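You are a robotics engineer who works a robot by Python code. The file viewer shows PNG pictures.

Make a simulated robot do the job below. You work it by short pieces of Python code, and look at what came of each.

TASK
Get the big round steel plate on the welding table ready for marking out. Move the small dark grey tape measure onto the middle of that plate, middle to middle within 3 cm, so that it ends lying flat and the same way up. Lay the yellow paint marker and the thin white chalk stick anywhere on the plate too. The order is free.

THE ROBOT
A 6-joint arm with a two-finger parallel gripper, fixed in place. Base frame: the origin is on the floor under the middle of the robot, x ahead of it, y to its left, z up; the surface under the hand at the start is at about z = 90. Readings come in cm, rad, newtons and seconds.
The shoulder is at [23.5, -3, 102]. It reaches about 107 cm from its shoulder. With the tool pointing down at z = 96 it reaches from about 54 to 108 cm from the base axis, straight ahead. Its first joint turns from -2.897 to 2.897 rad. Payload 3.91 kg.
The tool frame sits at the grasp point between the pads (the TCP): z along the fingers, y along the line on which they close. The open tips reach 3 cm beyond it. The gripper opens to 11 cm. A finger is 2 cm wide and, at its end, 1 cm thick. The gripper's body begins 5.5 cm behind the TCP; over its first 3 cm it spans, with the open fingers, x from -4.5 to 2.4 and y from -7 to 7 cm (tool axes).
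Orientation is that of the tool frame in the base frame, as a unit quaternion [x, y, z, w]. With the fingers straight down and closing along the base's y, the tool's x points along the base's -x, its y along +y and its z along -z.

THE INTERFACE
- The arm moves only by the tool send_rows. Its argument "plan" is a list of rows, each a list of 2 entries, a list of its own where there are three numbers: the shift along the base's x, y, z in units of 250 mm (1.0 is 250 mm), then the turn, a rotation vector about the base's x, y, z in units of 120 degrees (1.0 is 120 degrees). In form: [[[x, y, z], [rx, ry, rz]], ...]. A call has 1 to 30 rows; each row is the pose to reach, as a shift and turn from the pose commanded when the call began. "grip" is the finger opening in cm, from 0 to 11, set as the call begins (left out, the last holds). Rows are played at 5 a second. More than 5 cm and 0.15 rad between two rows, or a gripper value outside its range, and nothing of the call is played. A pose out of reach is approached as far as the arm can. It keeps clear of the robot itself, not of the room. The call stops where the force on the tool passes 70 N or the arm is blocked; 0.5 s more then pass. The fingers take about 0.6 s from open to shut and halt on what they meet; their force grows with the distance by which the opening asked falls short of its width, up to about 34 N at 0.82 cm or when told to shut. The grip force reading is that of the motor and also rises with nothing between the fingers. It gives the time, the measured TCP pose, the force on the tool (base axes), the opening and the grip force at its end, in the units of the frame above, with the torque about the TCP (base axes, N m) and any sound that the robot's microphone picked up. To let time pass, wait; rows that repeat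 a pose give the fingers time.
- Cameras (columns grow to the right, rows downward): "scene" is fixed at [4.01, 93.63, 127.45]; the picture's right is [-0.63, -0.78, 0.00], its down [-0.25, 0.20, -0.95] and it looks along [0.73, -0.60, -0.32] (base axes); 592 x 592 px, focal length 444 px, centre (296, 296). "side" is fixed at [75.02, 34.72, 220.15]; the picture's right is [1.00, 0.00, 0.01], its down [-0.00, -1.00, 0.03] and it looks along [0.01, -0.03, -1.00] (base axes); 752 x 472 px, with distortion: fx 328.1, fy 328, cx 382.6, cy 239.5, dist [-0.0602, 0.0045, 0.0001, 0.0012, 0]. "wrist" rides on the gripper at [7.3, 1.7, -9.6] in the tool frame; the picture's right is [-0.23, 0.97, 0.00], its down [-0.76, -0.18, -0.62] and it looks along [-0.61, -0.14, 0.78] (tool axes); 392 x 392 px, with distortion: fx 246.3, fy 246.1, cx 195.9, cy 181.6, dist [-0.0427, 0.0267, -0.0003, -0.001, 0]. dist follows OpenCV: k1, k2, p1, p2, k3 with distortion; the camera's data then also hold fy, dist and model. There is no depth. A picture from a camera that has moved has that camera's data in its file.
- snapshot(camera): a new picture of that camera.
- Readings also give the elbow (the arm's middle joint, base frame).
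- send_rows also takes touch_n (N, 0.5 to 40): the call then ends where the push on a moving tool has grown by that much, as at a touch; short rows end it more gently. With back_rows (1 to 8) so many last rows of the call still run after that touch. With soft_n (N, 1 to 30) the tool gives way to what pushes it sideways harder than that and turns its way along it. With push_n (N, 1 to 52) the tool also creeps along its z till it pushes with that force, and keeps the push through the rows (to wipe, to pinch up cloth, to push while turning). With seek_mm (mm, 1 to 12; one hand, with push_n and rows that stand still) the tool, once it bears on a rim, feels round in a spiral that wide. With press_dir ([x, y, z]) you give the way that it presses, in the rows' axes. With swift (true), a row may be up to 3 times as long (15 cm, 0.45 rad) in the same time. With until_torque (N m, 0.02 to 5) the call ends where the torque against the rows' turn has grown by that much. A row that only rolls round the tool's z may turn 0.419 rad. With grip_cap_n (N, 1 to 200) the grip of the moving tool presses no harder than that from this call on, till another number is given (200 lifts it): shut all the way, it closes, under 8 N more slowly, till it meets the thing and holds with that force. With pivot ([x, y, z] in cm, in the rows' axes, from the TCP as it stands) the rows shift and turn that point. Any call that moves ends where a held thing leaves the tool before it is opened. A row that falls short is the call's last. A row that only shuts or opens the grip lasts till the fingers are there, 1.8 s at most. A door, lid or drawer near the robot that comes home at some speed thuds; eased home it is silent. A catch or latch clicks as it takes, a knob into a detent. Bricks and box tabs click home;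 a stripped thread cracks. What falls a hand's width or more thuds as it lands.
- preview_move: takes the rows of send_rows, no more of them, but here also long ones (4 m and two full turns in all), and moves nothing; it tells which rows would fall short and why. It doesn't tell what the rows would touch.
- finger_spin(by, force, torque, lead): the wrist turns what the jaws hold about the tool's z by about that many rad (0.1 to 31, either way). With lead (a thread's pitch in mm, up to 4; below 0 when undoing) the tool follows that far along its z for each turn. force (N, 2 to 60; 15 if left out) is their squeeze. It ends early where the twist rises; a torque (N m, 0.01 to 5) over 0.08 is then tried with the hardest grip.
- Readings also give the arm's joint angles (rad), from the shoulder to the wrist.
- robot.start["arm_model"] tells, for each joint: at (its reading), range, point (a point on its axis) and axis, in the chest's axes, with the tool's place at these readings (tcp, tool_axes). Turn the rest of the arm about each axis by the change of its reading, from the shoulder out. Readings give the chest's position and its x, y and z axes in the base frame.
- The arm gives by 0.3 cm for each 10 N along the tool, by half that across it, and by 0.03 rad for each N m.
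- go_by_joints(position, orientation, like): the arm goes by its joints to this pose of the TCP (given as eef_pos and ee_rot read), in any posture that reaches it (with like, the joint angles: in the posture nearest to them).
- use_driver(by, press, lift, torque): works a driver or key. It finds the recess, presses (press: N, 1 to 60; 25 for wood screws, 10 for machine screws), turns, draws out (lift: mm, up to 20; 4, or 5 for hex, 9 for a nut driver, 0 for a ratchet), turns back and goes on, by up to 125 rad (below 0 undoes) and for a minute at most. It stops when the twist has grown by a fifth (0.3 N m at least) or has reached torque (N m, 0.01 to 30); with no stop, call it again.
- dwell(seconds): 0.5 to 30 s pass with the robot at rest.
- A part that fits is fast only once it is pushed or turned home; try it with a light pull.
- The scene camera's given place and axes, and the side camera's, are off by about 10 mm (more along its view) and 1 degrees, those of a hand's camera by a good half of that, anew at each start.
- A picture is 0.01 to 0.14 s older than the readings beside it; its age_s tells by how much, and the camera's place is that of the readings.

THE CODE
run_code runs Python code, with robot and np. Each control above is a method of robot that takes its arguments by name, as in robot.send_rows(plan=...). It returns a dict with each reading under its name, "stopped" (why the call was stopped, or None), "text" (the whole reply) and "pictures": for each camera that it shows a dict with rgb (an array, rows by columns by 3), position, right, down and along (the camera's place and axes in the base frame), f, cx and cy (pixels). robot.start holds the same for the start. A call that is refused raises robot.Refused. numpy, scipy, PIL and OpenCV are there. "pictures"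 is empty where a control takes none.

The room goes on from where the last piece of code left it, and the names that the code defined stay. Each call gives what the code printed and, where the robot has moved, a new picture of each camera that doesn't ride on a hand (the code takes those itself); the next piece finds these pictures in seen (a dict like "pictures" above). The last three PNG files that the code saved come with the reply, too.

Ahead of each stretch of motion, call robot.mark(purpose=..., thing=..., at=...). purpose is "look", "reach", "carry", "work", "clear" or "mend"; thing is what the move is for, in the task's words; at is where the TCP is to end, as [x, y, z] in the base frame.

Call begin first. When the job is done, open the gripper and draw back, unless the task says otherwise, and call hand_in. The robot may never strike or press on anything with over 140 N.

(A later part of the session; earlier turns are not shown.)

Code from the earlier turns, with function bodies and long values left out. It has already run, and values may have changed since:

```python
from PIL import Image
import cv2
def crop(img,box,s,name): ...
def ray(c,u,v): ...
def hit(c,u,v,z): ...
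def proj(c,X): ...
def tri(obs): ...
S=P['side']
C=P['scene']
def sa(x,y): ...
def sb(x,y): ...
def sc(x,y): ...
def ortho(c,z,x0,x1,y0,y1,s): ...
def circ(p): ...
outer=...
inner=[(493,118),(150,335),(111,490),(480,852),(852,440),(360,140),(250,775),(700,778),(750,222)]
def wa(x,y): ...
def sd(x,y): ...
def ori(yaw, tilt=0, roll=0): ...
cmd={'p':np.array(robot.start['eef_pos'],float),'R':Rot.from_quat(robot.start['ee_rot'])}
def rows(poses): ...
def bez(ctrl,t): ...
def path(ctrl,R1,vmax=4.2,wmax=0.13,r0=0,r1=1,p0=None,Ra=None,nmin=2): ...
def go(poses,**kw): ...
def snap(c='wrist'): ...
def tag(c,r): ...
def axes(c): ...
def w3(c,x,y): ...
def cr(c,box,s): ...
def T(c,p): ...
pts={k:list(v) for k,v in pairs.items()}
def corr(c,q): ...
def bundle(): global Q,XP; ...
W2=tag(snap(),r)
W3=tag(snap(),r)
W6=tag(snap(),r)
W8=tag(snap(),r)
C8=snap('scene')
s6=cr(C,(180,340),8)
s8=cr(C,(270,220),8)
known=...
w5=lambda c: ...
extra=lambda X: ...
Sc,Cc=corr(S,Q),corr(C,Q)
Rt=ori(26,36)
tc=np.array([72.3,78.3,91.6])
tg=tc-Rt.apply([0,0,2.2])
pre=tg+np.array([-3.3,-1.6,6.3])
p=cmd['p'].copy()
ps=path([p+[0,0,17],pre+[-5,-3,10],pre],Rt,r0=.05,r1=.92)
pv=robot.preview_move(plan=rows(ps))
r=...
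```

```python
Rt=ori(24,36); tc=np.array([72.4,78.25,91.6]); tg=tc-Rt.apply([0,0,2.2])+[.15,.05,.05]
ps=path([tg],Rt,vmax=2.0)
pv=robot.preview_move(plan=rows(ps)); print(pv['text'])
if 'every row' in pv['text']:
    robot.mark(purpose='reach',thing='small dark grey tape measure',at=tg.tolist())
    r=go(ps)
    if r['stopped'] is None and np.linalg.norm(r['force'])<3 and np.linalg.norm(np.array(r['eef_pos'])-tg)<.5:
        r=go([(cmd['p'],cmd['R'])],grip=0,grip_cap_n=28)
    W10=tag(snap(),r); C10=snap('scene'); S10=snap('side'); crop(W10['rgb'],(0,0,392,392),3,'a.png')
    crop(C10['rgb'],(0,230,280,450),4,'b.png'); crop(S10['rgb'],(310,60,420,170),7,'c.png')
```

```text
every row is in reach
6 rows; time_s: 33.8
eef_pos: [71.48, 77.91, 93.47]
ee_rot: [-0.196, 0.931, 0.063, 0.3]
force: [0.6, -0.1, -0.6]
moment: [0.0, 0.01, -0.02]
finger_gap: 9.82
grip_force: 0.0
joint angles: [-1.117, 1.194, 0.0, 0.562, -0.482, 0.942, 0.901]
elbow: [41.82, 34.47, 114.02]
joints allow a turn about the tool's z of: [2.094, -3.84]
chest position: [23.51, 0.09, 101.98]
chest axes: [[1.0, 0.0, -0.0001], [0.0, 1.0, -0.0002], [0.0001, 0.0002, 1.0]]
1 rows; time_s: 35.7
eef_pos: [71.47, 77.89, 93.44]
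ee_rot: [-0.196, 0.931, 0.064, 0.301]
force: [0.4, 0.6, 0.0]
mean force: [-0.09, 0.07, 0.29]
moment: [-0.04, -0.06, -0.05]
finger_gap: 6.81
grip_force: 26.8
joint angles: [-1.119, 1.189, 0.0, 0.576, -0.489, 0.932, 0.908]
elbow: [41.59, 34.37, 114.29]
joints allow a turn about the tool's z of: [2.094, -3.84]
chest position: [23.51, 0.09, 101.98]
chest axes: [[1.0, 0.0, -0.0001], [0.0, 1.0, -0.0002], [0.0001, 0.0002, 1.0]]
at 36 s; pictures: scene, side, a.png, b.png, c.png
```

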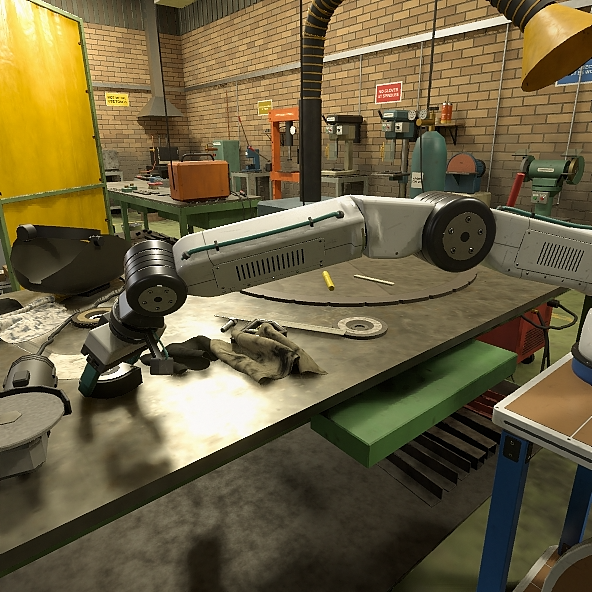

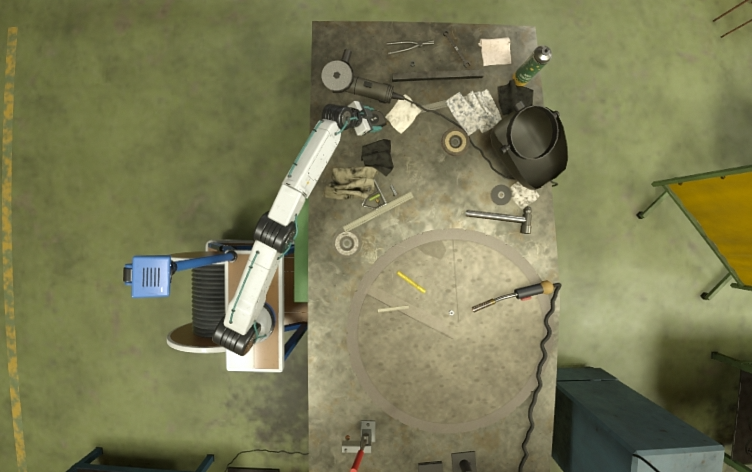

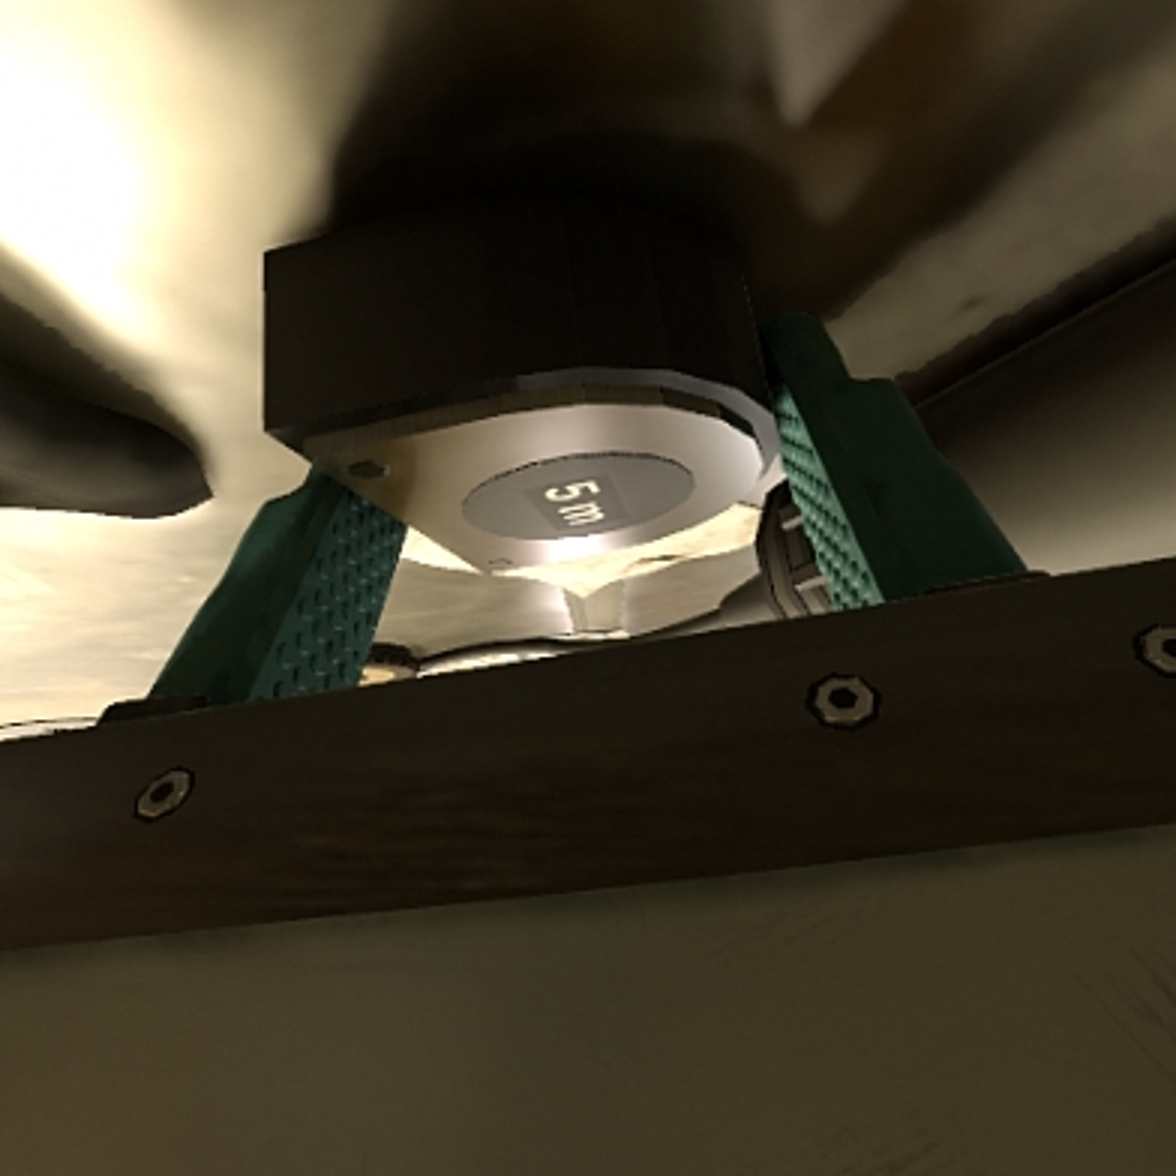

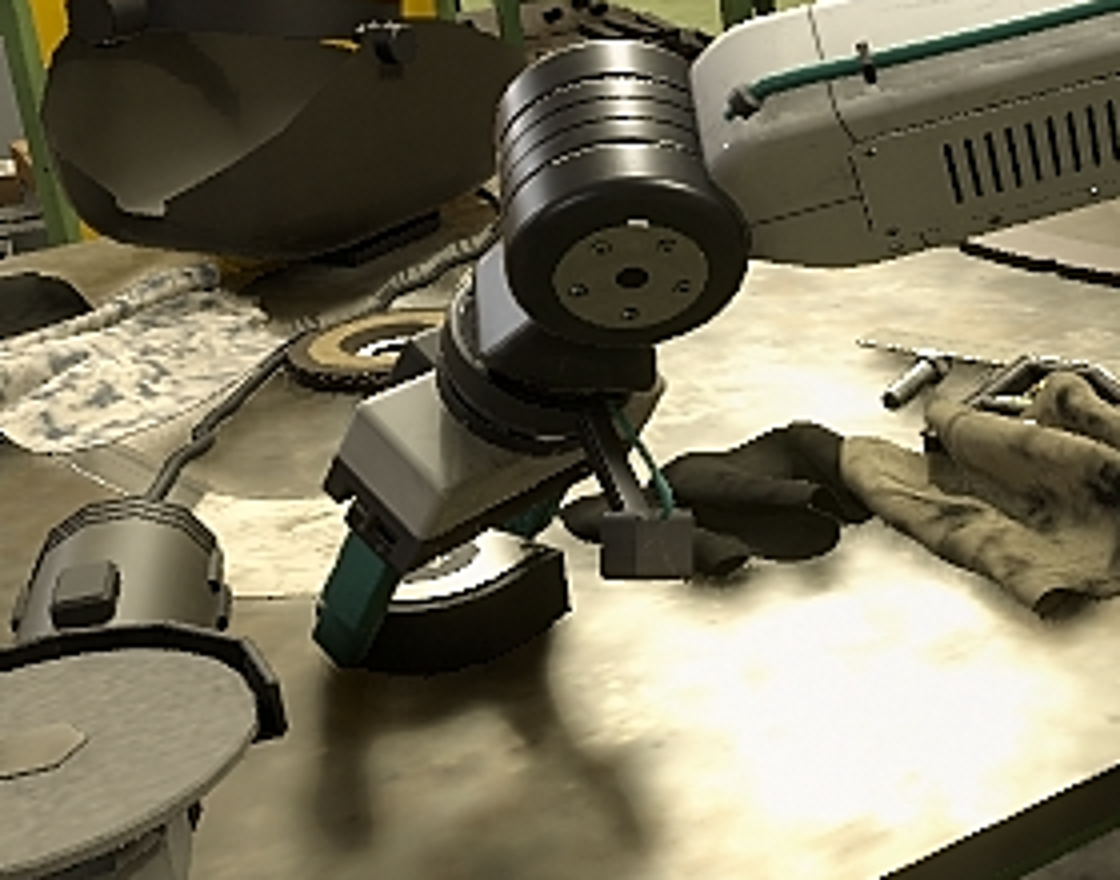

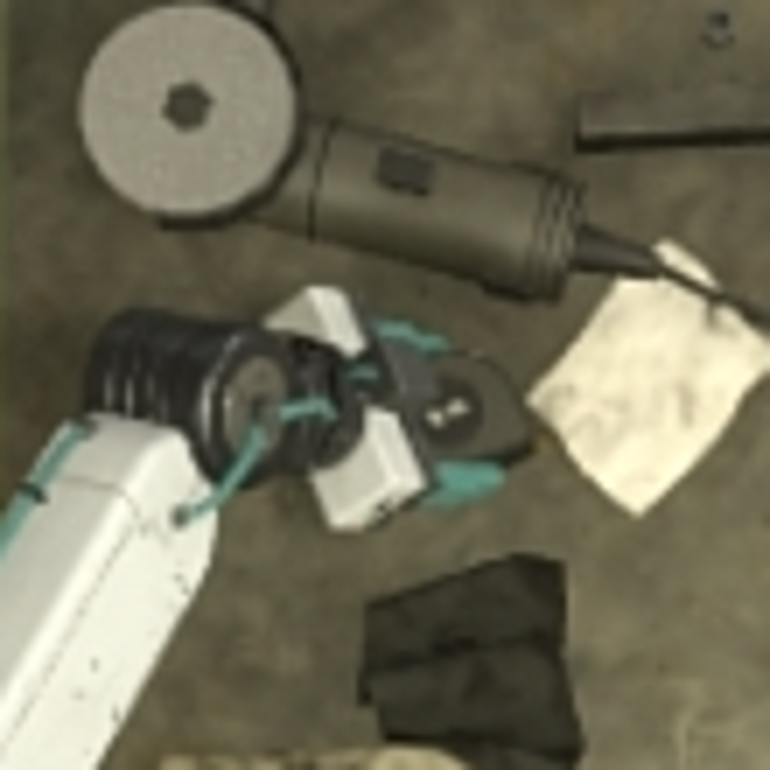

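```python
pc=np.array([104.4,-5.5]); yp=-25; Rp=ori(yp,36)
e=np.array([np.cos(np.radians(yp)),np.sin(np.radians(yp))]); t=pc-1.1*e
p=cmd['p'].copy()
ps=path([p+[-1,-2,20],[t[0],t[1],109],[t[0],t[1],95.5]],Rp,vmax=4.0,r0=.06,r1=.92)
print(np.array([a for a,b in ps]))
pv=robot.preview_move(plan=rows(ps)); print(pv['text'])
if 'every row' in pv['text']:
    robot.mark(purpose='carry',thing='small dark grey tape measure',at=[t[0],t[1],94.45])
    r=go(ps)
    W11=tag(snap(),r); C11=snap('scene'); S11=snap('side'); S11['name']='side'
    Image.fromarray(np.hstack([W10['rgb'],W11['rgb']])).resize((1568,784),Image.BICUBIC).save('a.png')
    crop(C11['rgb'],(290,200,410,300),8,'b.png')
    o=ortho(corr(S11,Q),95.2,pc[0]-15,pc[0]+15,pc[1]-15,pc[1]+15,25).copy(); cv2.circle(o,(375,375),75,(255,0,0),1); cv2.drawMarker(o,(375,375),(255,0,0)); Image.fromarray(o).save('c.png')
```

```text
[[ 71.35  77.65  94.2 ]
 [ 71.46  76.92  96.22]
 [ 72.02  74.98  98.71]
 [ 73.01  72.05 100.86]
 [ 74.19  68.75 102.48]
 [ 75.46  65.31 103.7 ]
 [ 76.78  61.8  104.65]
 [ 78.13  58.26 105.39]
 [ 79.51  54.69 105.96]
 [ 80.9   51.11 106.39]
 [ 82.31  47.52 106.7 ]
 [ 83.72  43.93 106.91]
 [ 85.14  40.34 107.02]
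 [ 86.56  36.75 107.04]
 [ 87.99  33.15 106.97]
 [ 89.42  29.57 106.82]
 [ 90.86  25.98 106.58]
 [ 92.29  22.41 106.25]
 [ 93.73  18.85 105.82]
 [ 95.16  15.29 105.29]
 [ 96.58  11.76 104.64]
 [ 98.     8.25 103.85]
 [ 99.41   4.79 102.86]
 [100.78   1.4  101.62]
 [102.06  -1.74  99.99]
 [102.99  -4.04  98.04]
 [103.37  -4.96  96.21]
 [103.4   -5.04  95.5 ]]
every row is in reach
28 rows; time_s: 41.7
eef_pos: [103.54, -4.8, 95.79]
ee_rot: [0.206, 0.928, -0.067, 0.302]
force: [-0.5, 0.5, -1.8]
moment: [0.0, 0.04, -0.01]
finger_gap: 6.81
grip_force: 26.8
joint angles: [-0.047, 0.698, 0.0, 1.45, -0.607, 0.501, 0.951]
elbow: [54.34, -1.62, 132.37]
joints allow a turn about the tool's z of: [2.094, -3.84]
chest position: [23.52, 0.07, 101.98]
chest axes: [[1.0, 0.0, -0.0002], [0.0, 1.0, 0.0], [0.0002, 0.0, 1.0]]
at 42 s; pictures: scene, side, a.png, b.png, c.png
```

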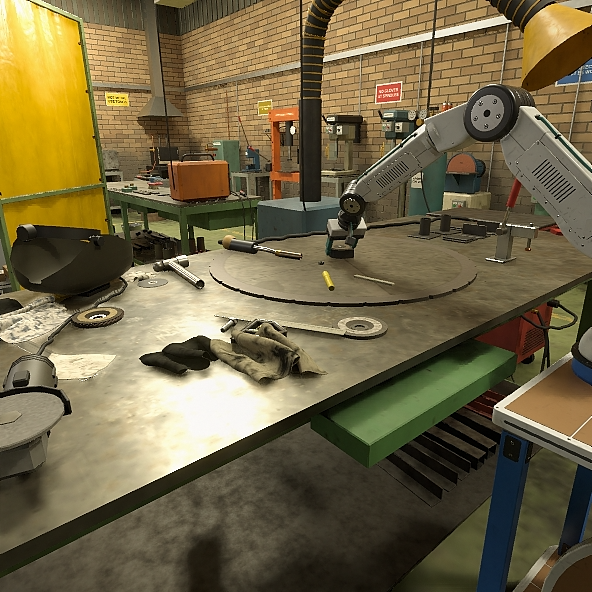

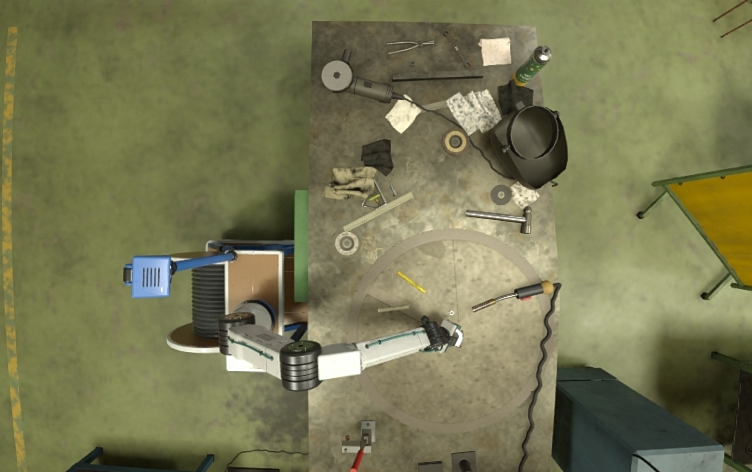

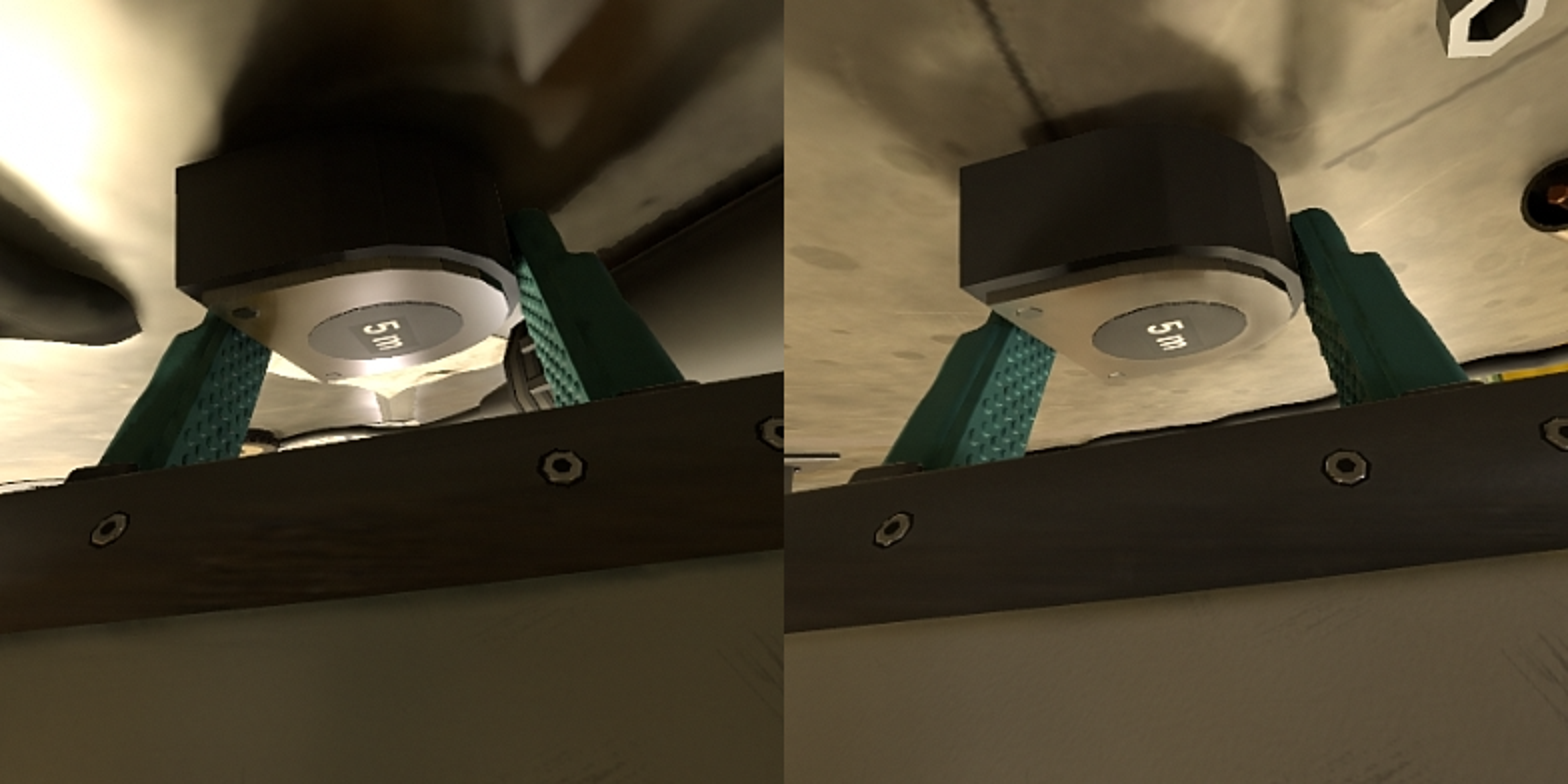

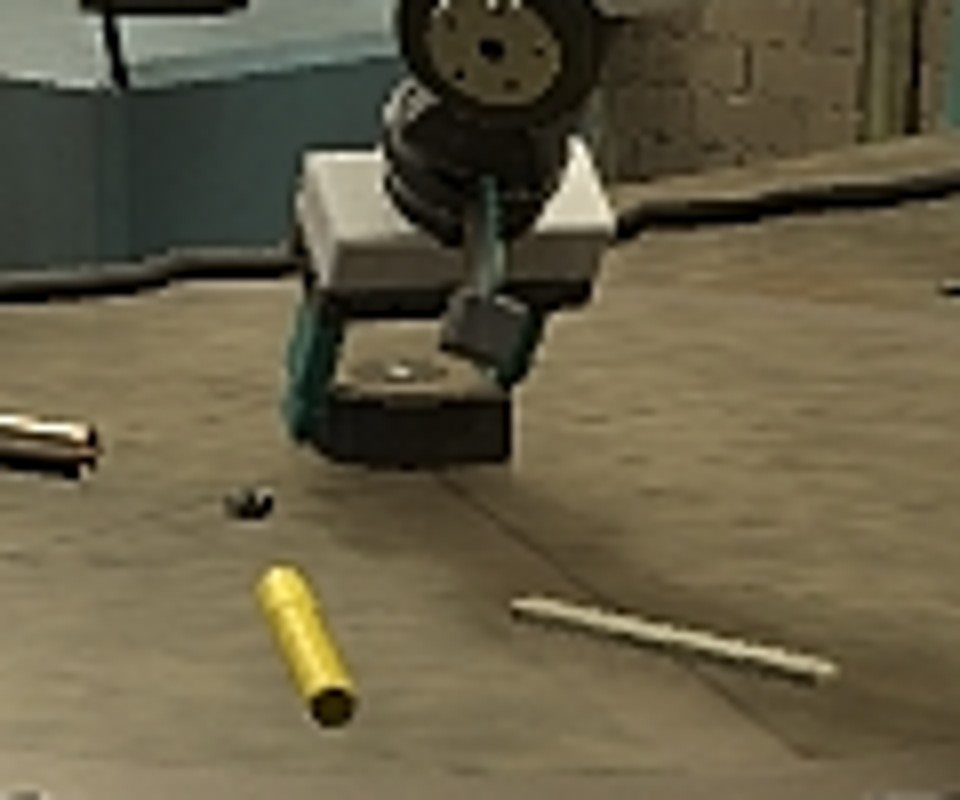

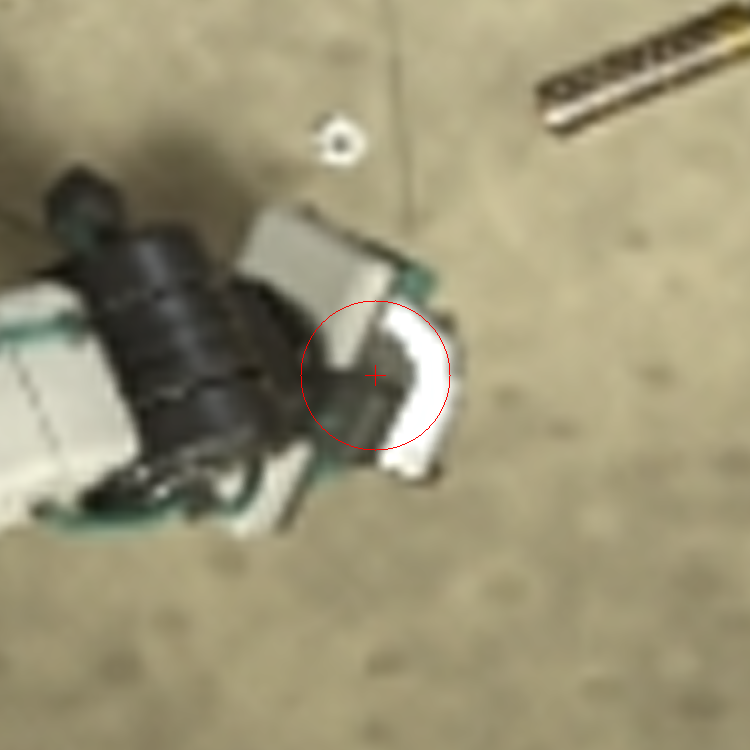

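```python
p=cmd['p'].copy()
r=go([(p+[0,0,-z],cmd['R']) for z in (.45,.75,.95,1.1,1.25,1.4,1.55,1.7)],touch_n=3)
W12=tag(snap(),r)
Image.fromarray(np.hstack([W10['rgb'],W12['rgb']])).resize((1568,784),Image.BICUBIC).save('a.png')
```

```text
8 rows; time_s: 43.6
eef_pos: [103.4, -5.06, 94.42]
ee_rot: [0.206, 0.928, -0.067, 0.302]
force: [-0.9, -0.4, -2.1]
moment: [0.02, 0.02, 0.0]
finger_gap: 6.81
grip_force: 26.7
joint angles: [-0.045, 0.712, 0.0, 1.459, -0.63, 0.48, 0.976]
elbow: [54.86, -1.66, 132.21]
joints allow a turn about the tool's z of: [1.92, -4.014]
chest position: [23.52, 0.07, 101.98]
chest axes: [[1.0, 0.0, -0.0002], [0.0, 1.0, 0.0], [0.0002, 0.0, 1.0]]
stopped in row 7: the force on the tool changed by as much as was asked; the commanded pose now lies on the row's line, as far along as the tool got
at 44 s; pictures: scene, side, a.png
```

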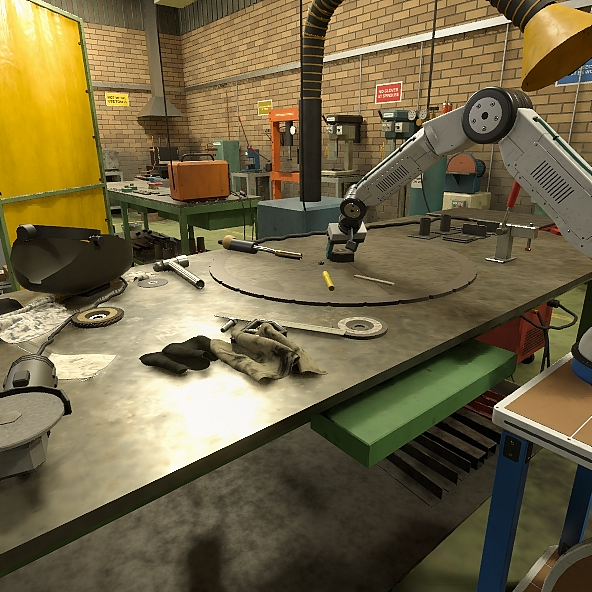

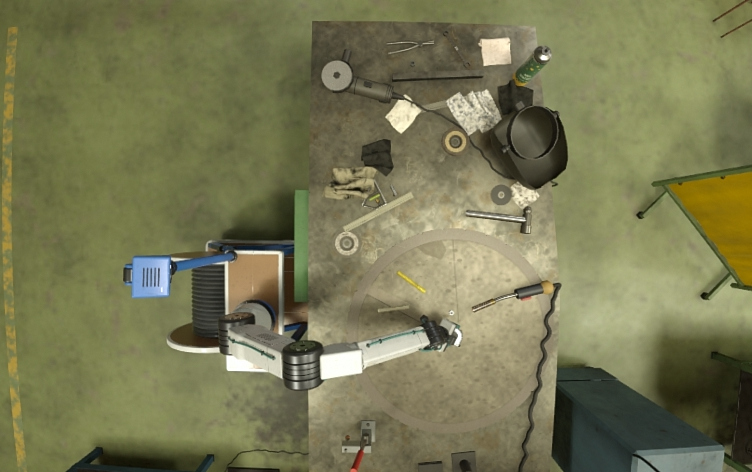

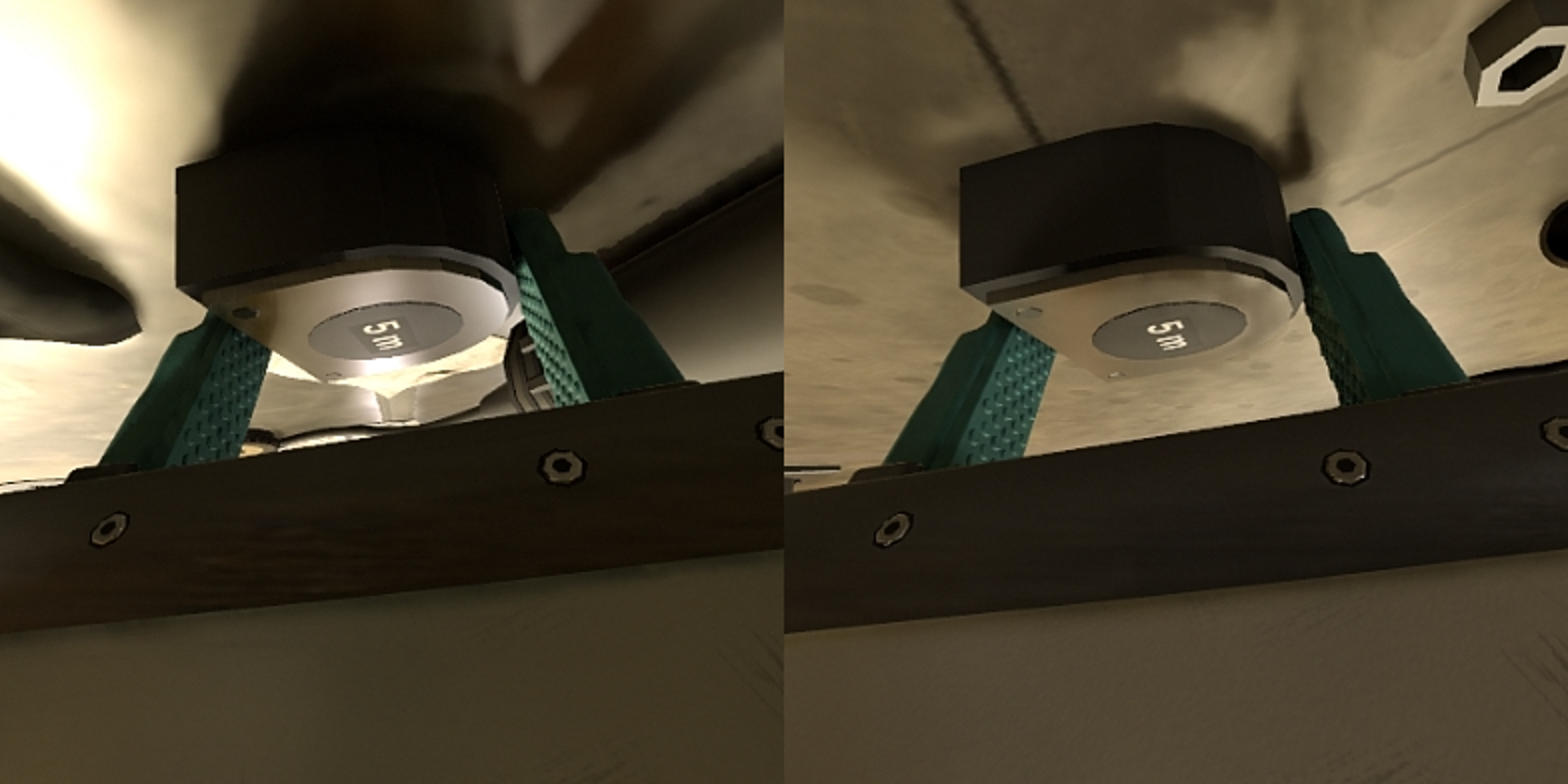

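```python
cmd['R']=Rp; p=cmd['p'].copy(); end=p+[-13,4,17]
robot.mark(purpose='clear',thing='small dark grey tape measure',at=end.tolist())
r=go([(p,Rp)],grip=9.6)
r=go(path([p+[-3,1.4,9],end],Rp,vmax=3.8))
Sf=snap('side'); Sf['name']='side'; Cf=snap('scene'); Wf=tag(snap(),r)
o=ortho(corr(Sf,Q),94.1,pc[0]-15,pc[0]+15,pc[1]-15,pc[1]+15,25).copy()
o2=ortho(corr(Wf,Q),94.1,pc[0]-15,pc[0]+15,pc[1]-15,pc[1]+15,25).copy()
for x in (o,o2): cv2.circle(x,(375,375),75,(255,0,0),1); cv2.drawMarker(x,(375,375),(255,0,0))
Image.fromarray(np.hstack([o,o2])).save('a.png')
crop(Cf['rgb'],(200,210,490,320),4,'b.png')
Image.fromarray(np.hstack([S['rgb'][10:472,295:580],Sf['rgb'][10:472,295:580]])).resize((1425,1155),Image.BICUBIC).save('c.png')
```

```text
1 rows; time_s: 44.9
eef_pos: [103.42, -5.06, 94.38]
ee_rot: [0.206, 0.928, -0.067, 0.302]
force: [0.4, -0.4, -0.2]
mean force: [-0.22, 0.0, -0.32]
moment: [0.01, 0.0, 0.01]
finger_gap: 9.57
grip_force: 0.0
joint angles: [-0.045, 0.712, 0.0, 1.459, -0.63, 0.48, 0.976]
elbow: [54.87, -1.94, 131.73]
joints allow a turn about the tool's z of: [1.92, -4.014]
chest position: [23.51, 0.07, 101.98]
chest axes: [[1.0, 0.0, -0.0001], [0.0, 1.0, 0.0], [0.0001, 0.0, 1.0]]
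9 rows; time_s: 47.2
eef_pos: [90.43, -0.94, 111.41]
ee_rot: [0.206, 0.928, -0.067, 0.302]
force: [-0.4, -0.1, 0.5]
moment: [-0.02, 0.02, -0.01]
finger_gap: 9.57
grip_force: 0.1
joint angles: [-0.127, 0.276, 0.0, 1.728, -0.539, 0.66, 0.916]
elbow: [39.19, -0.78, 142.19]
joints allow a turn about the tool's z of: [2.094, -3.84]
chest position: [23.51, 0.07, 101.98]
chest axes: [[1.0, 0.0, -0.0001], [0.0, 1.0, 0.0], [0.0001, 0.0, 1.0]]
at 47 s; pictures: scene, side, a.png, b.png, c.png
```

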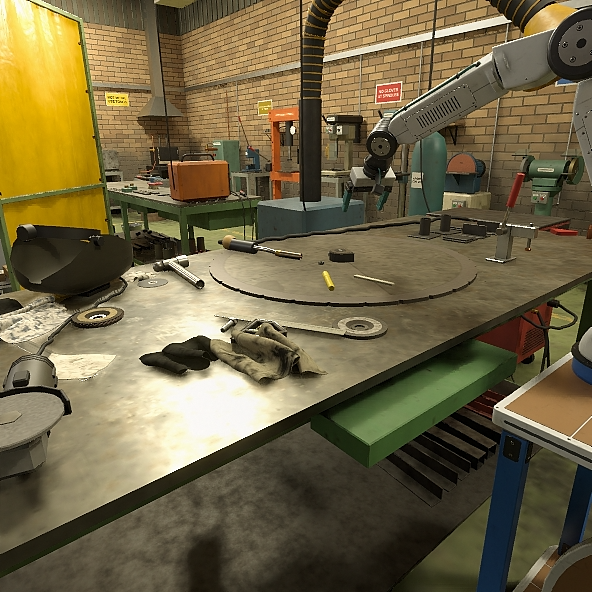

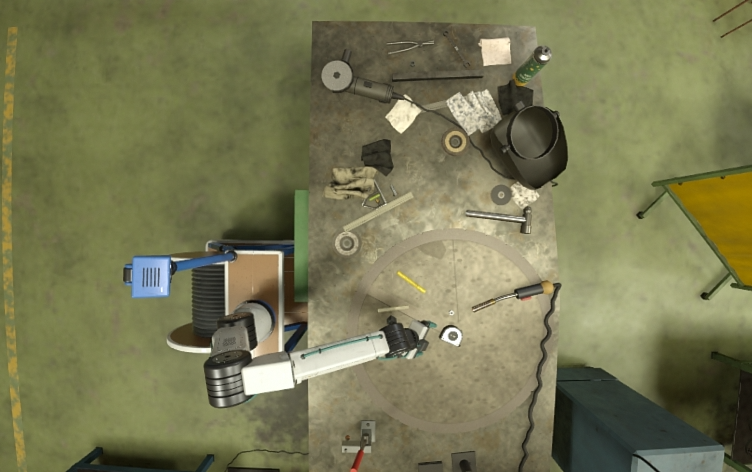

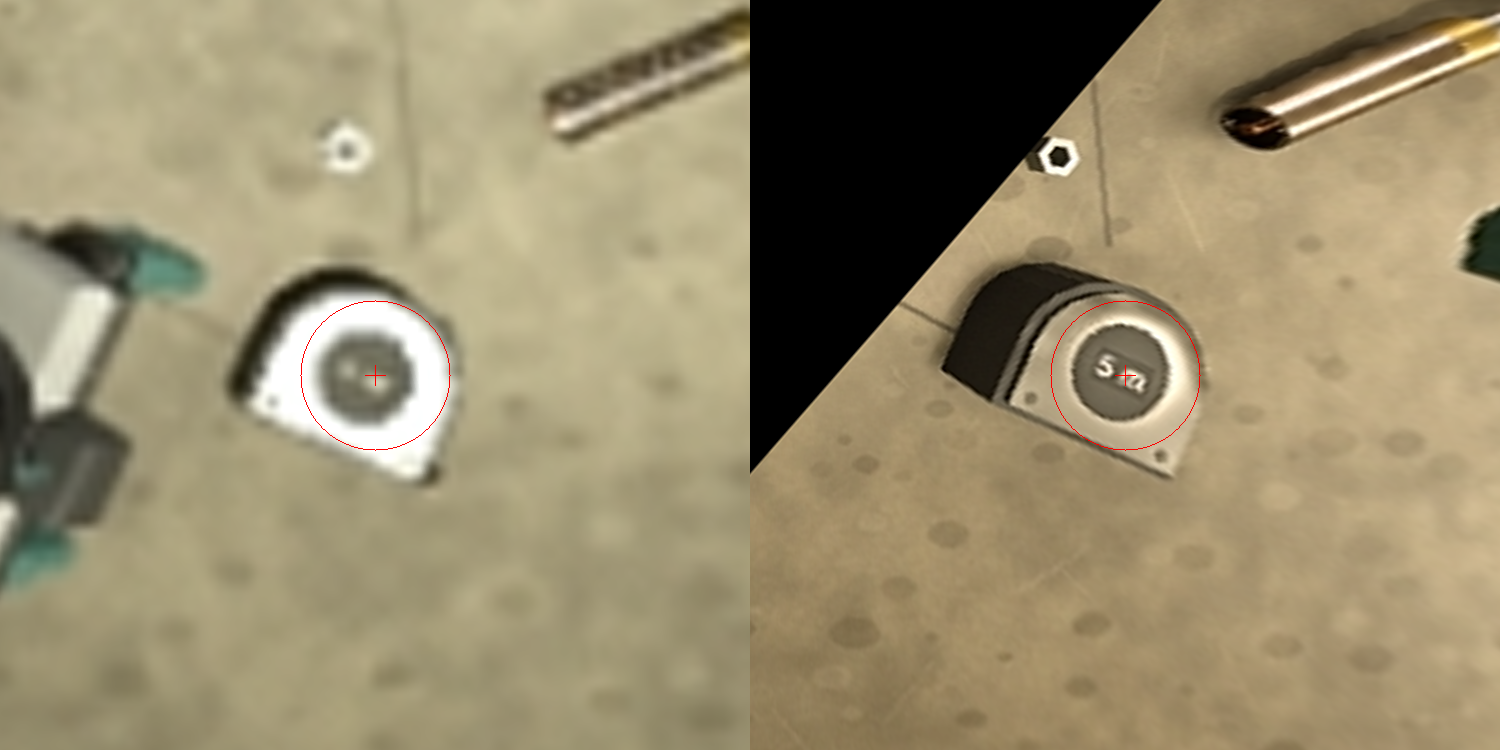

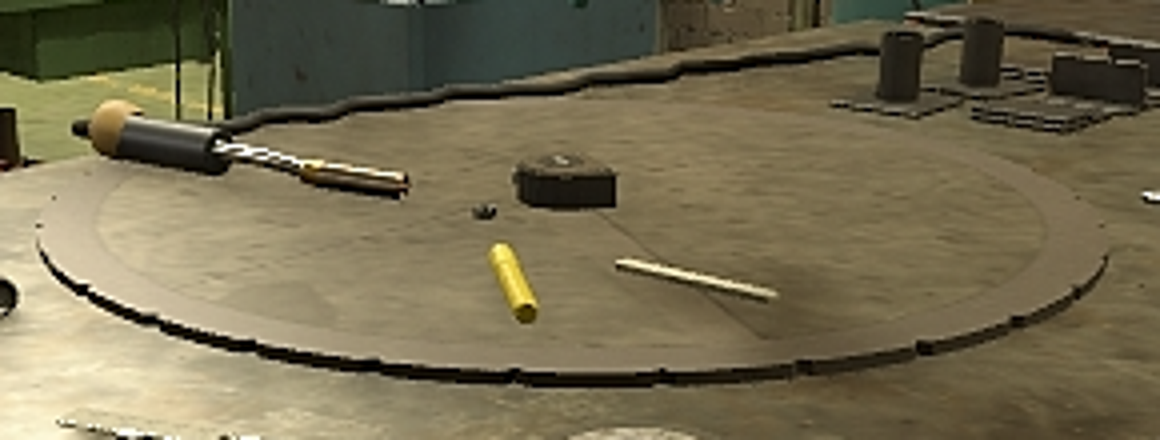

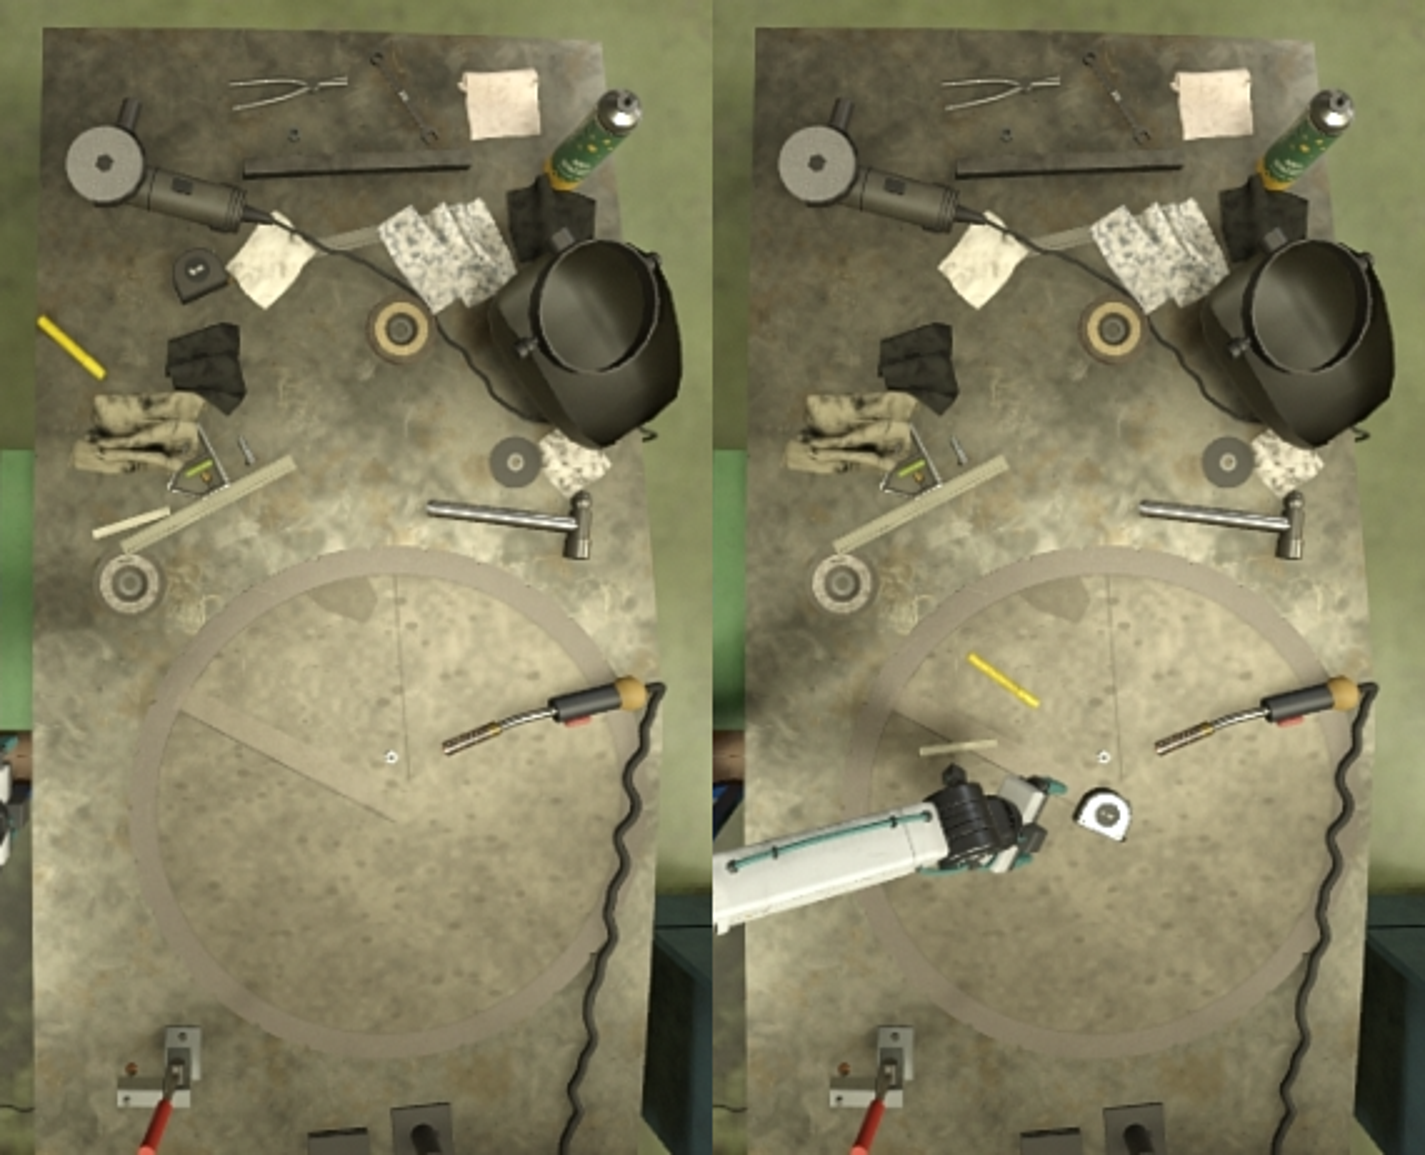

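Request:
hand_in()

```text
Handed in.
```

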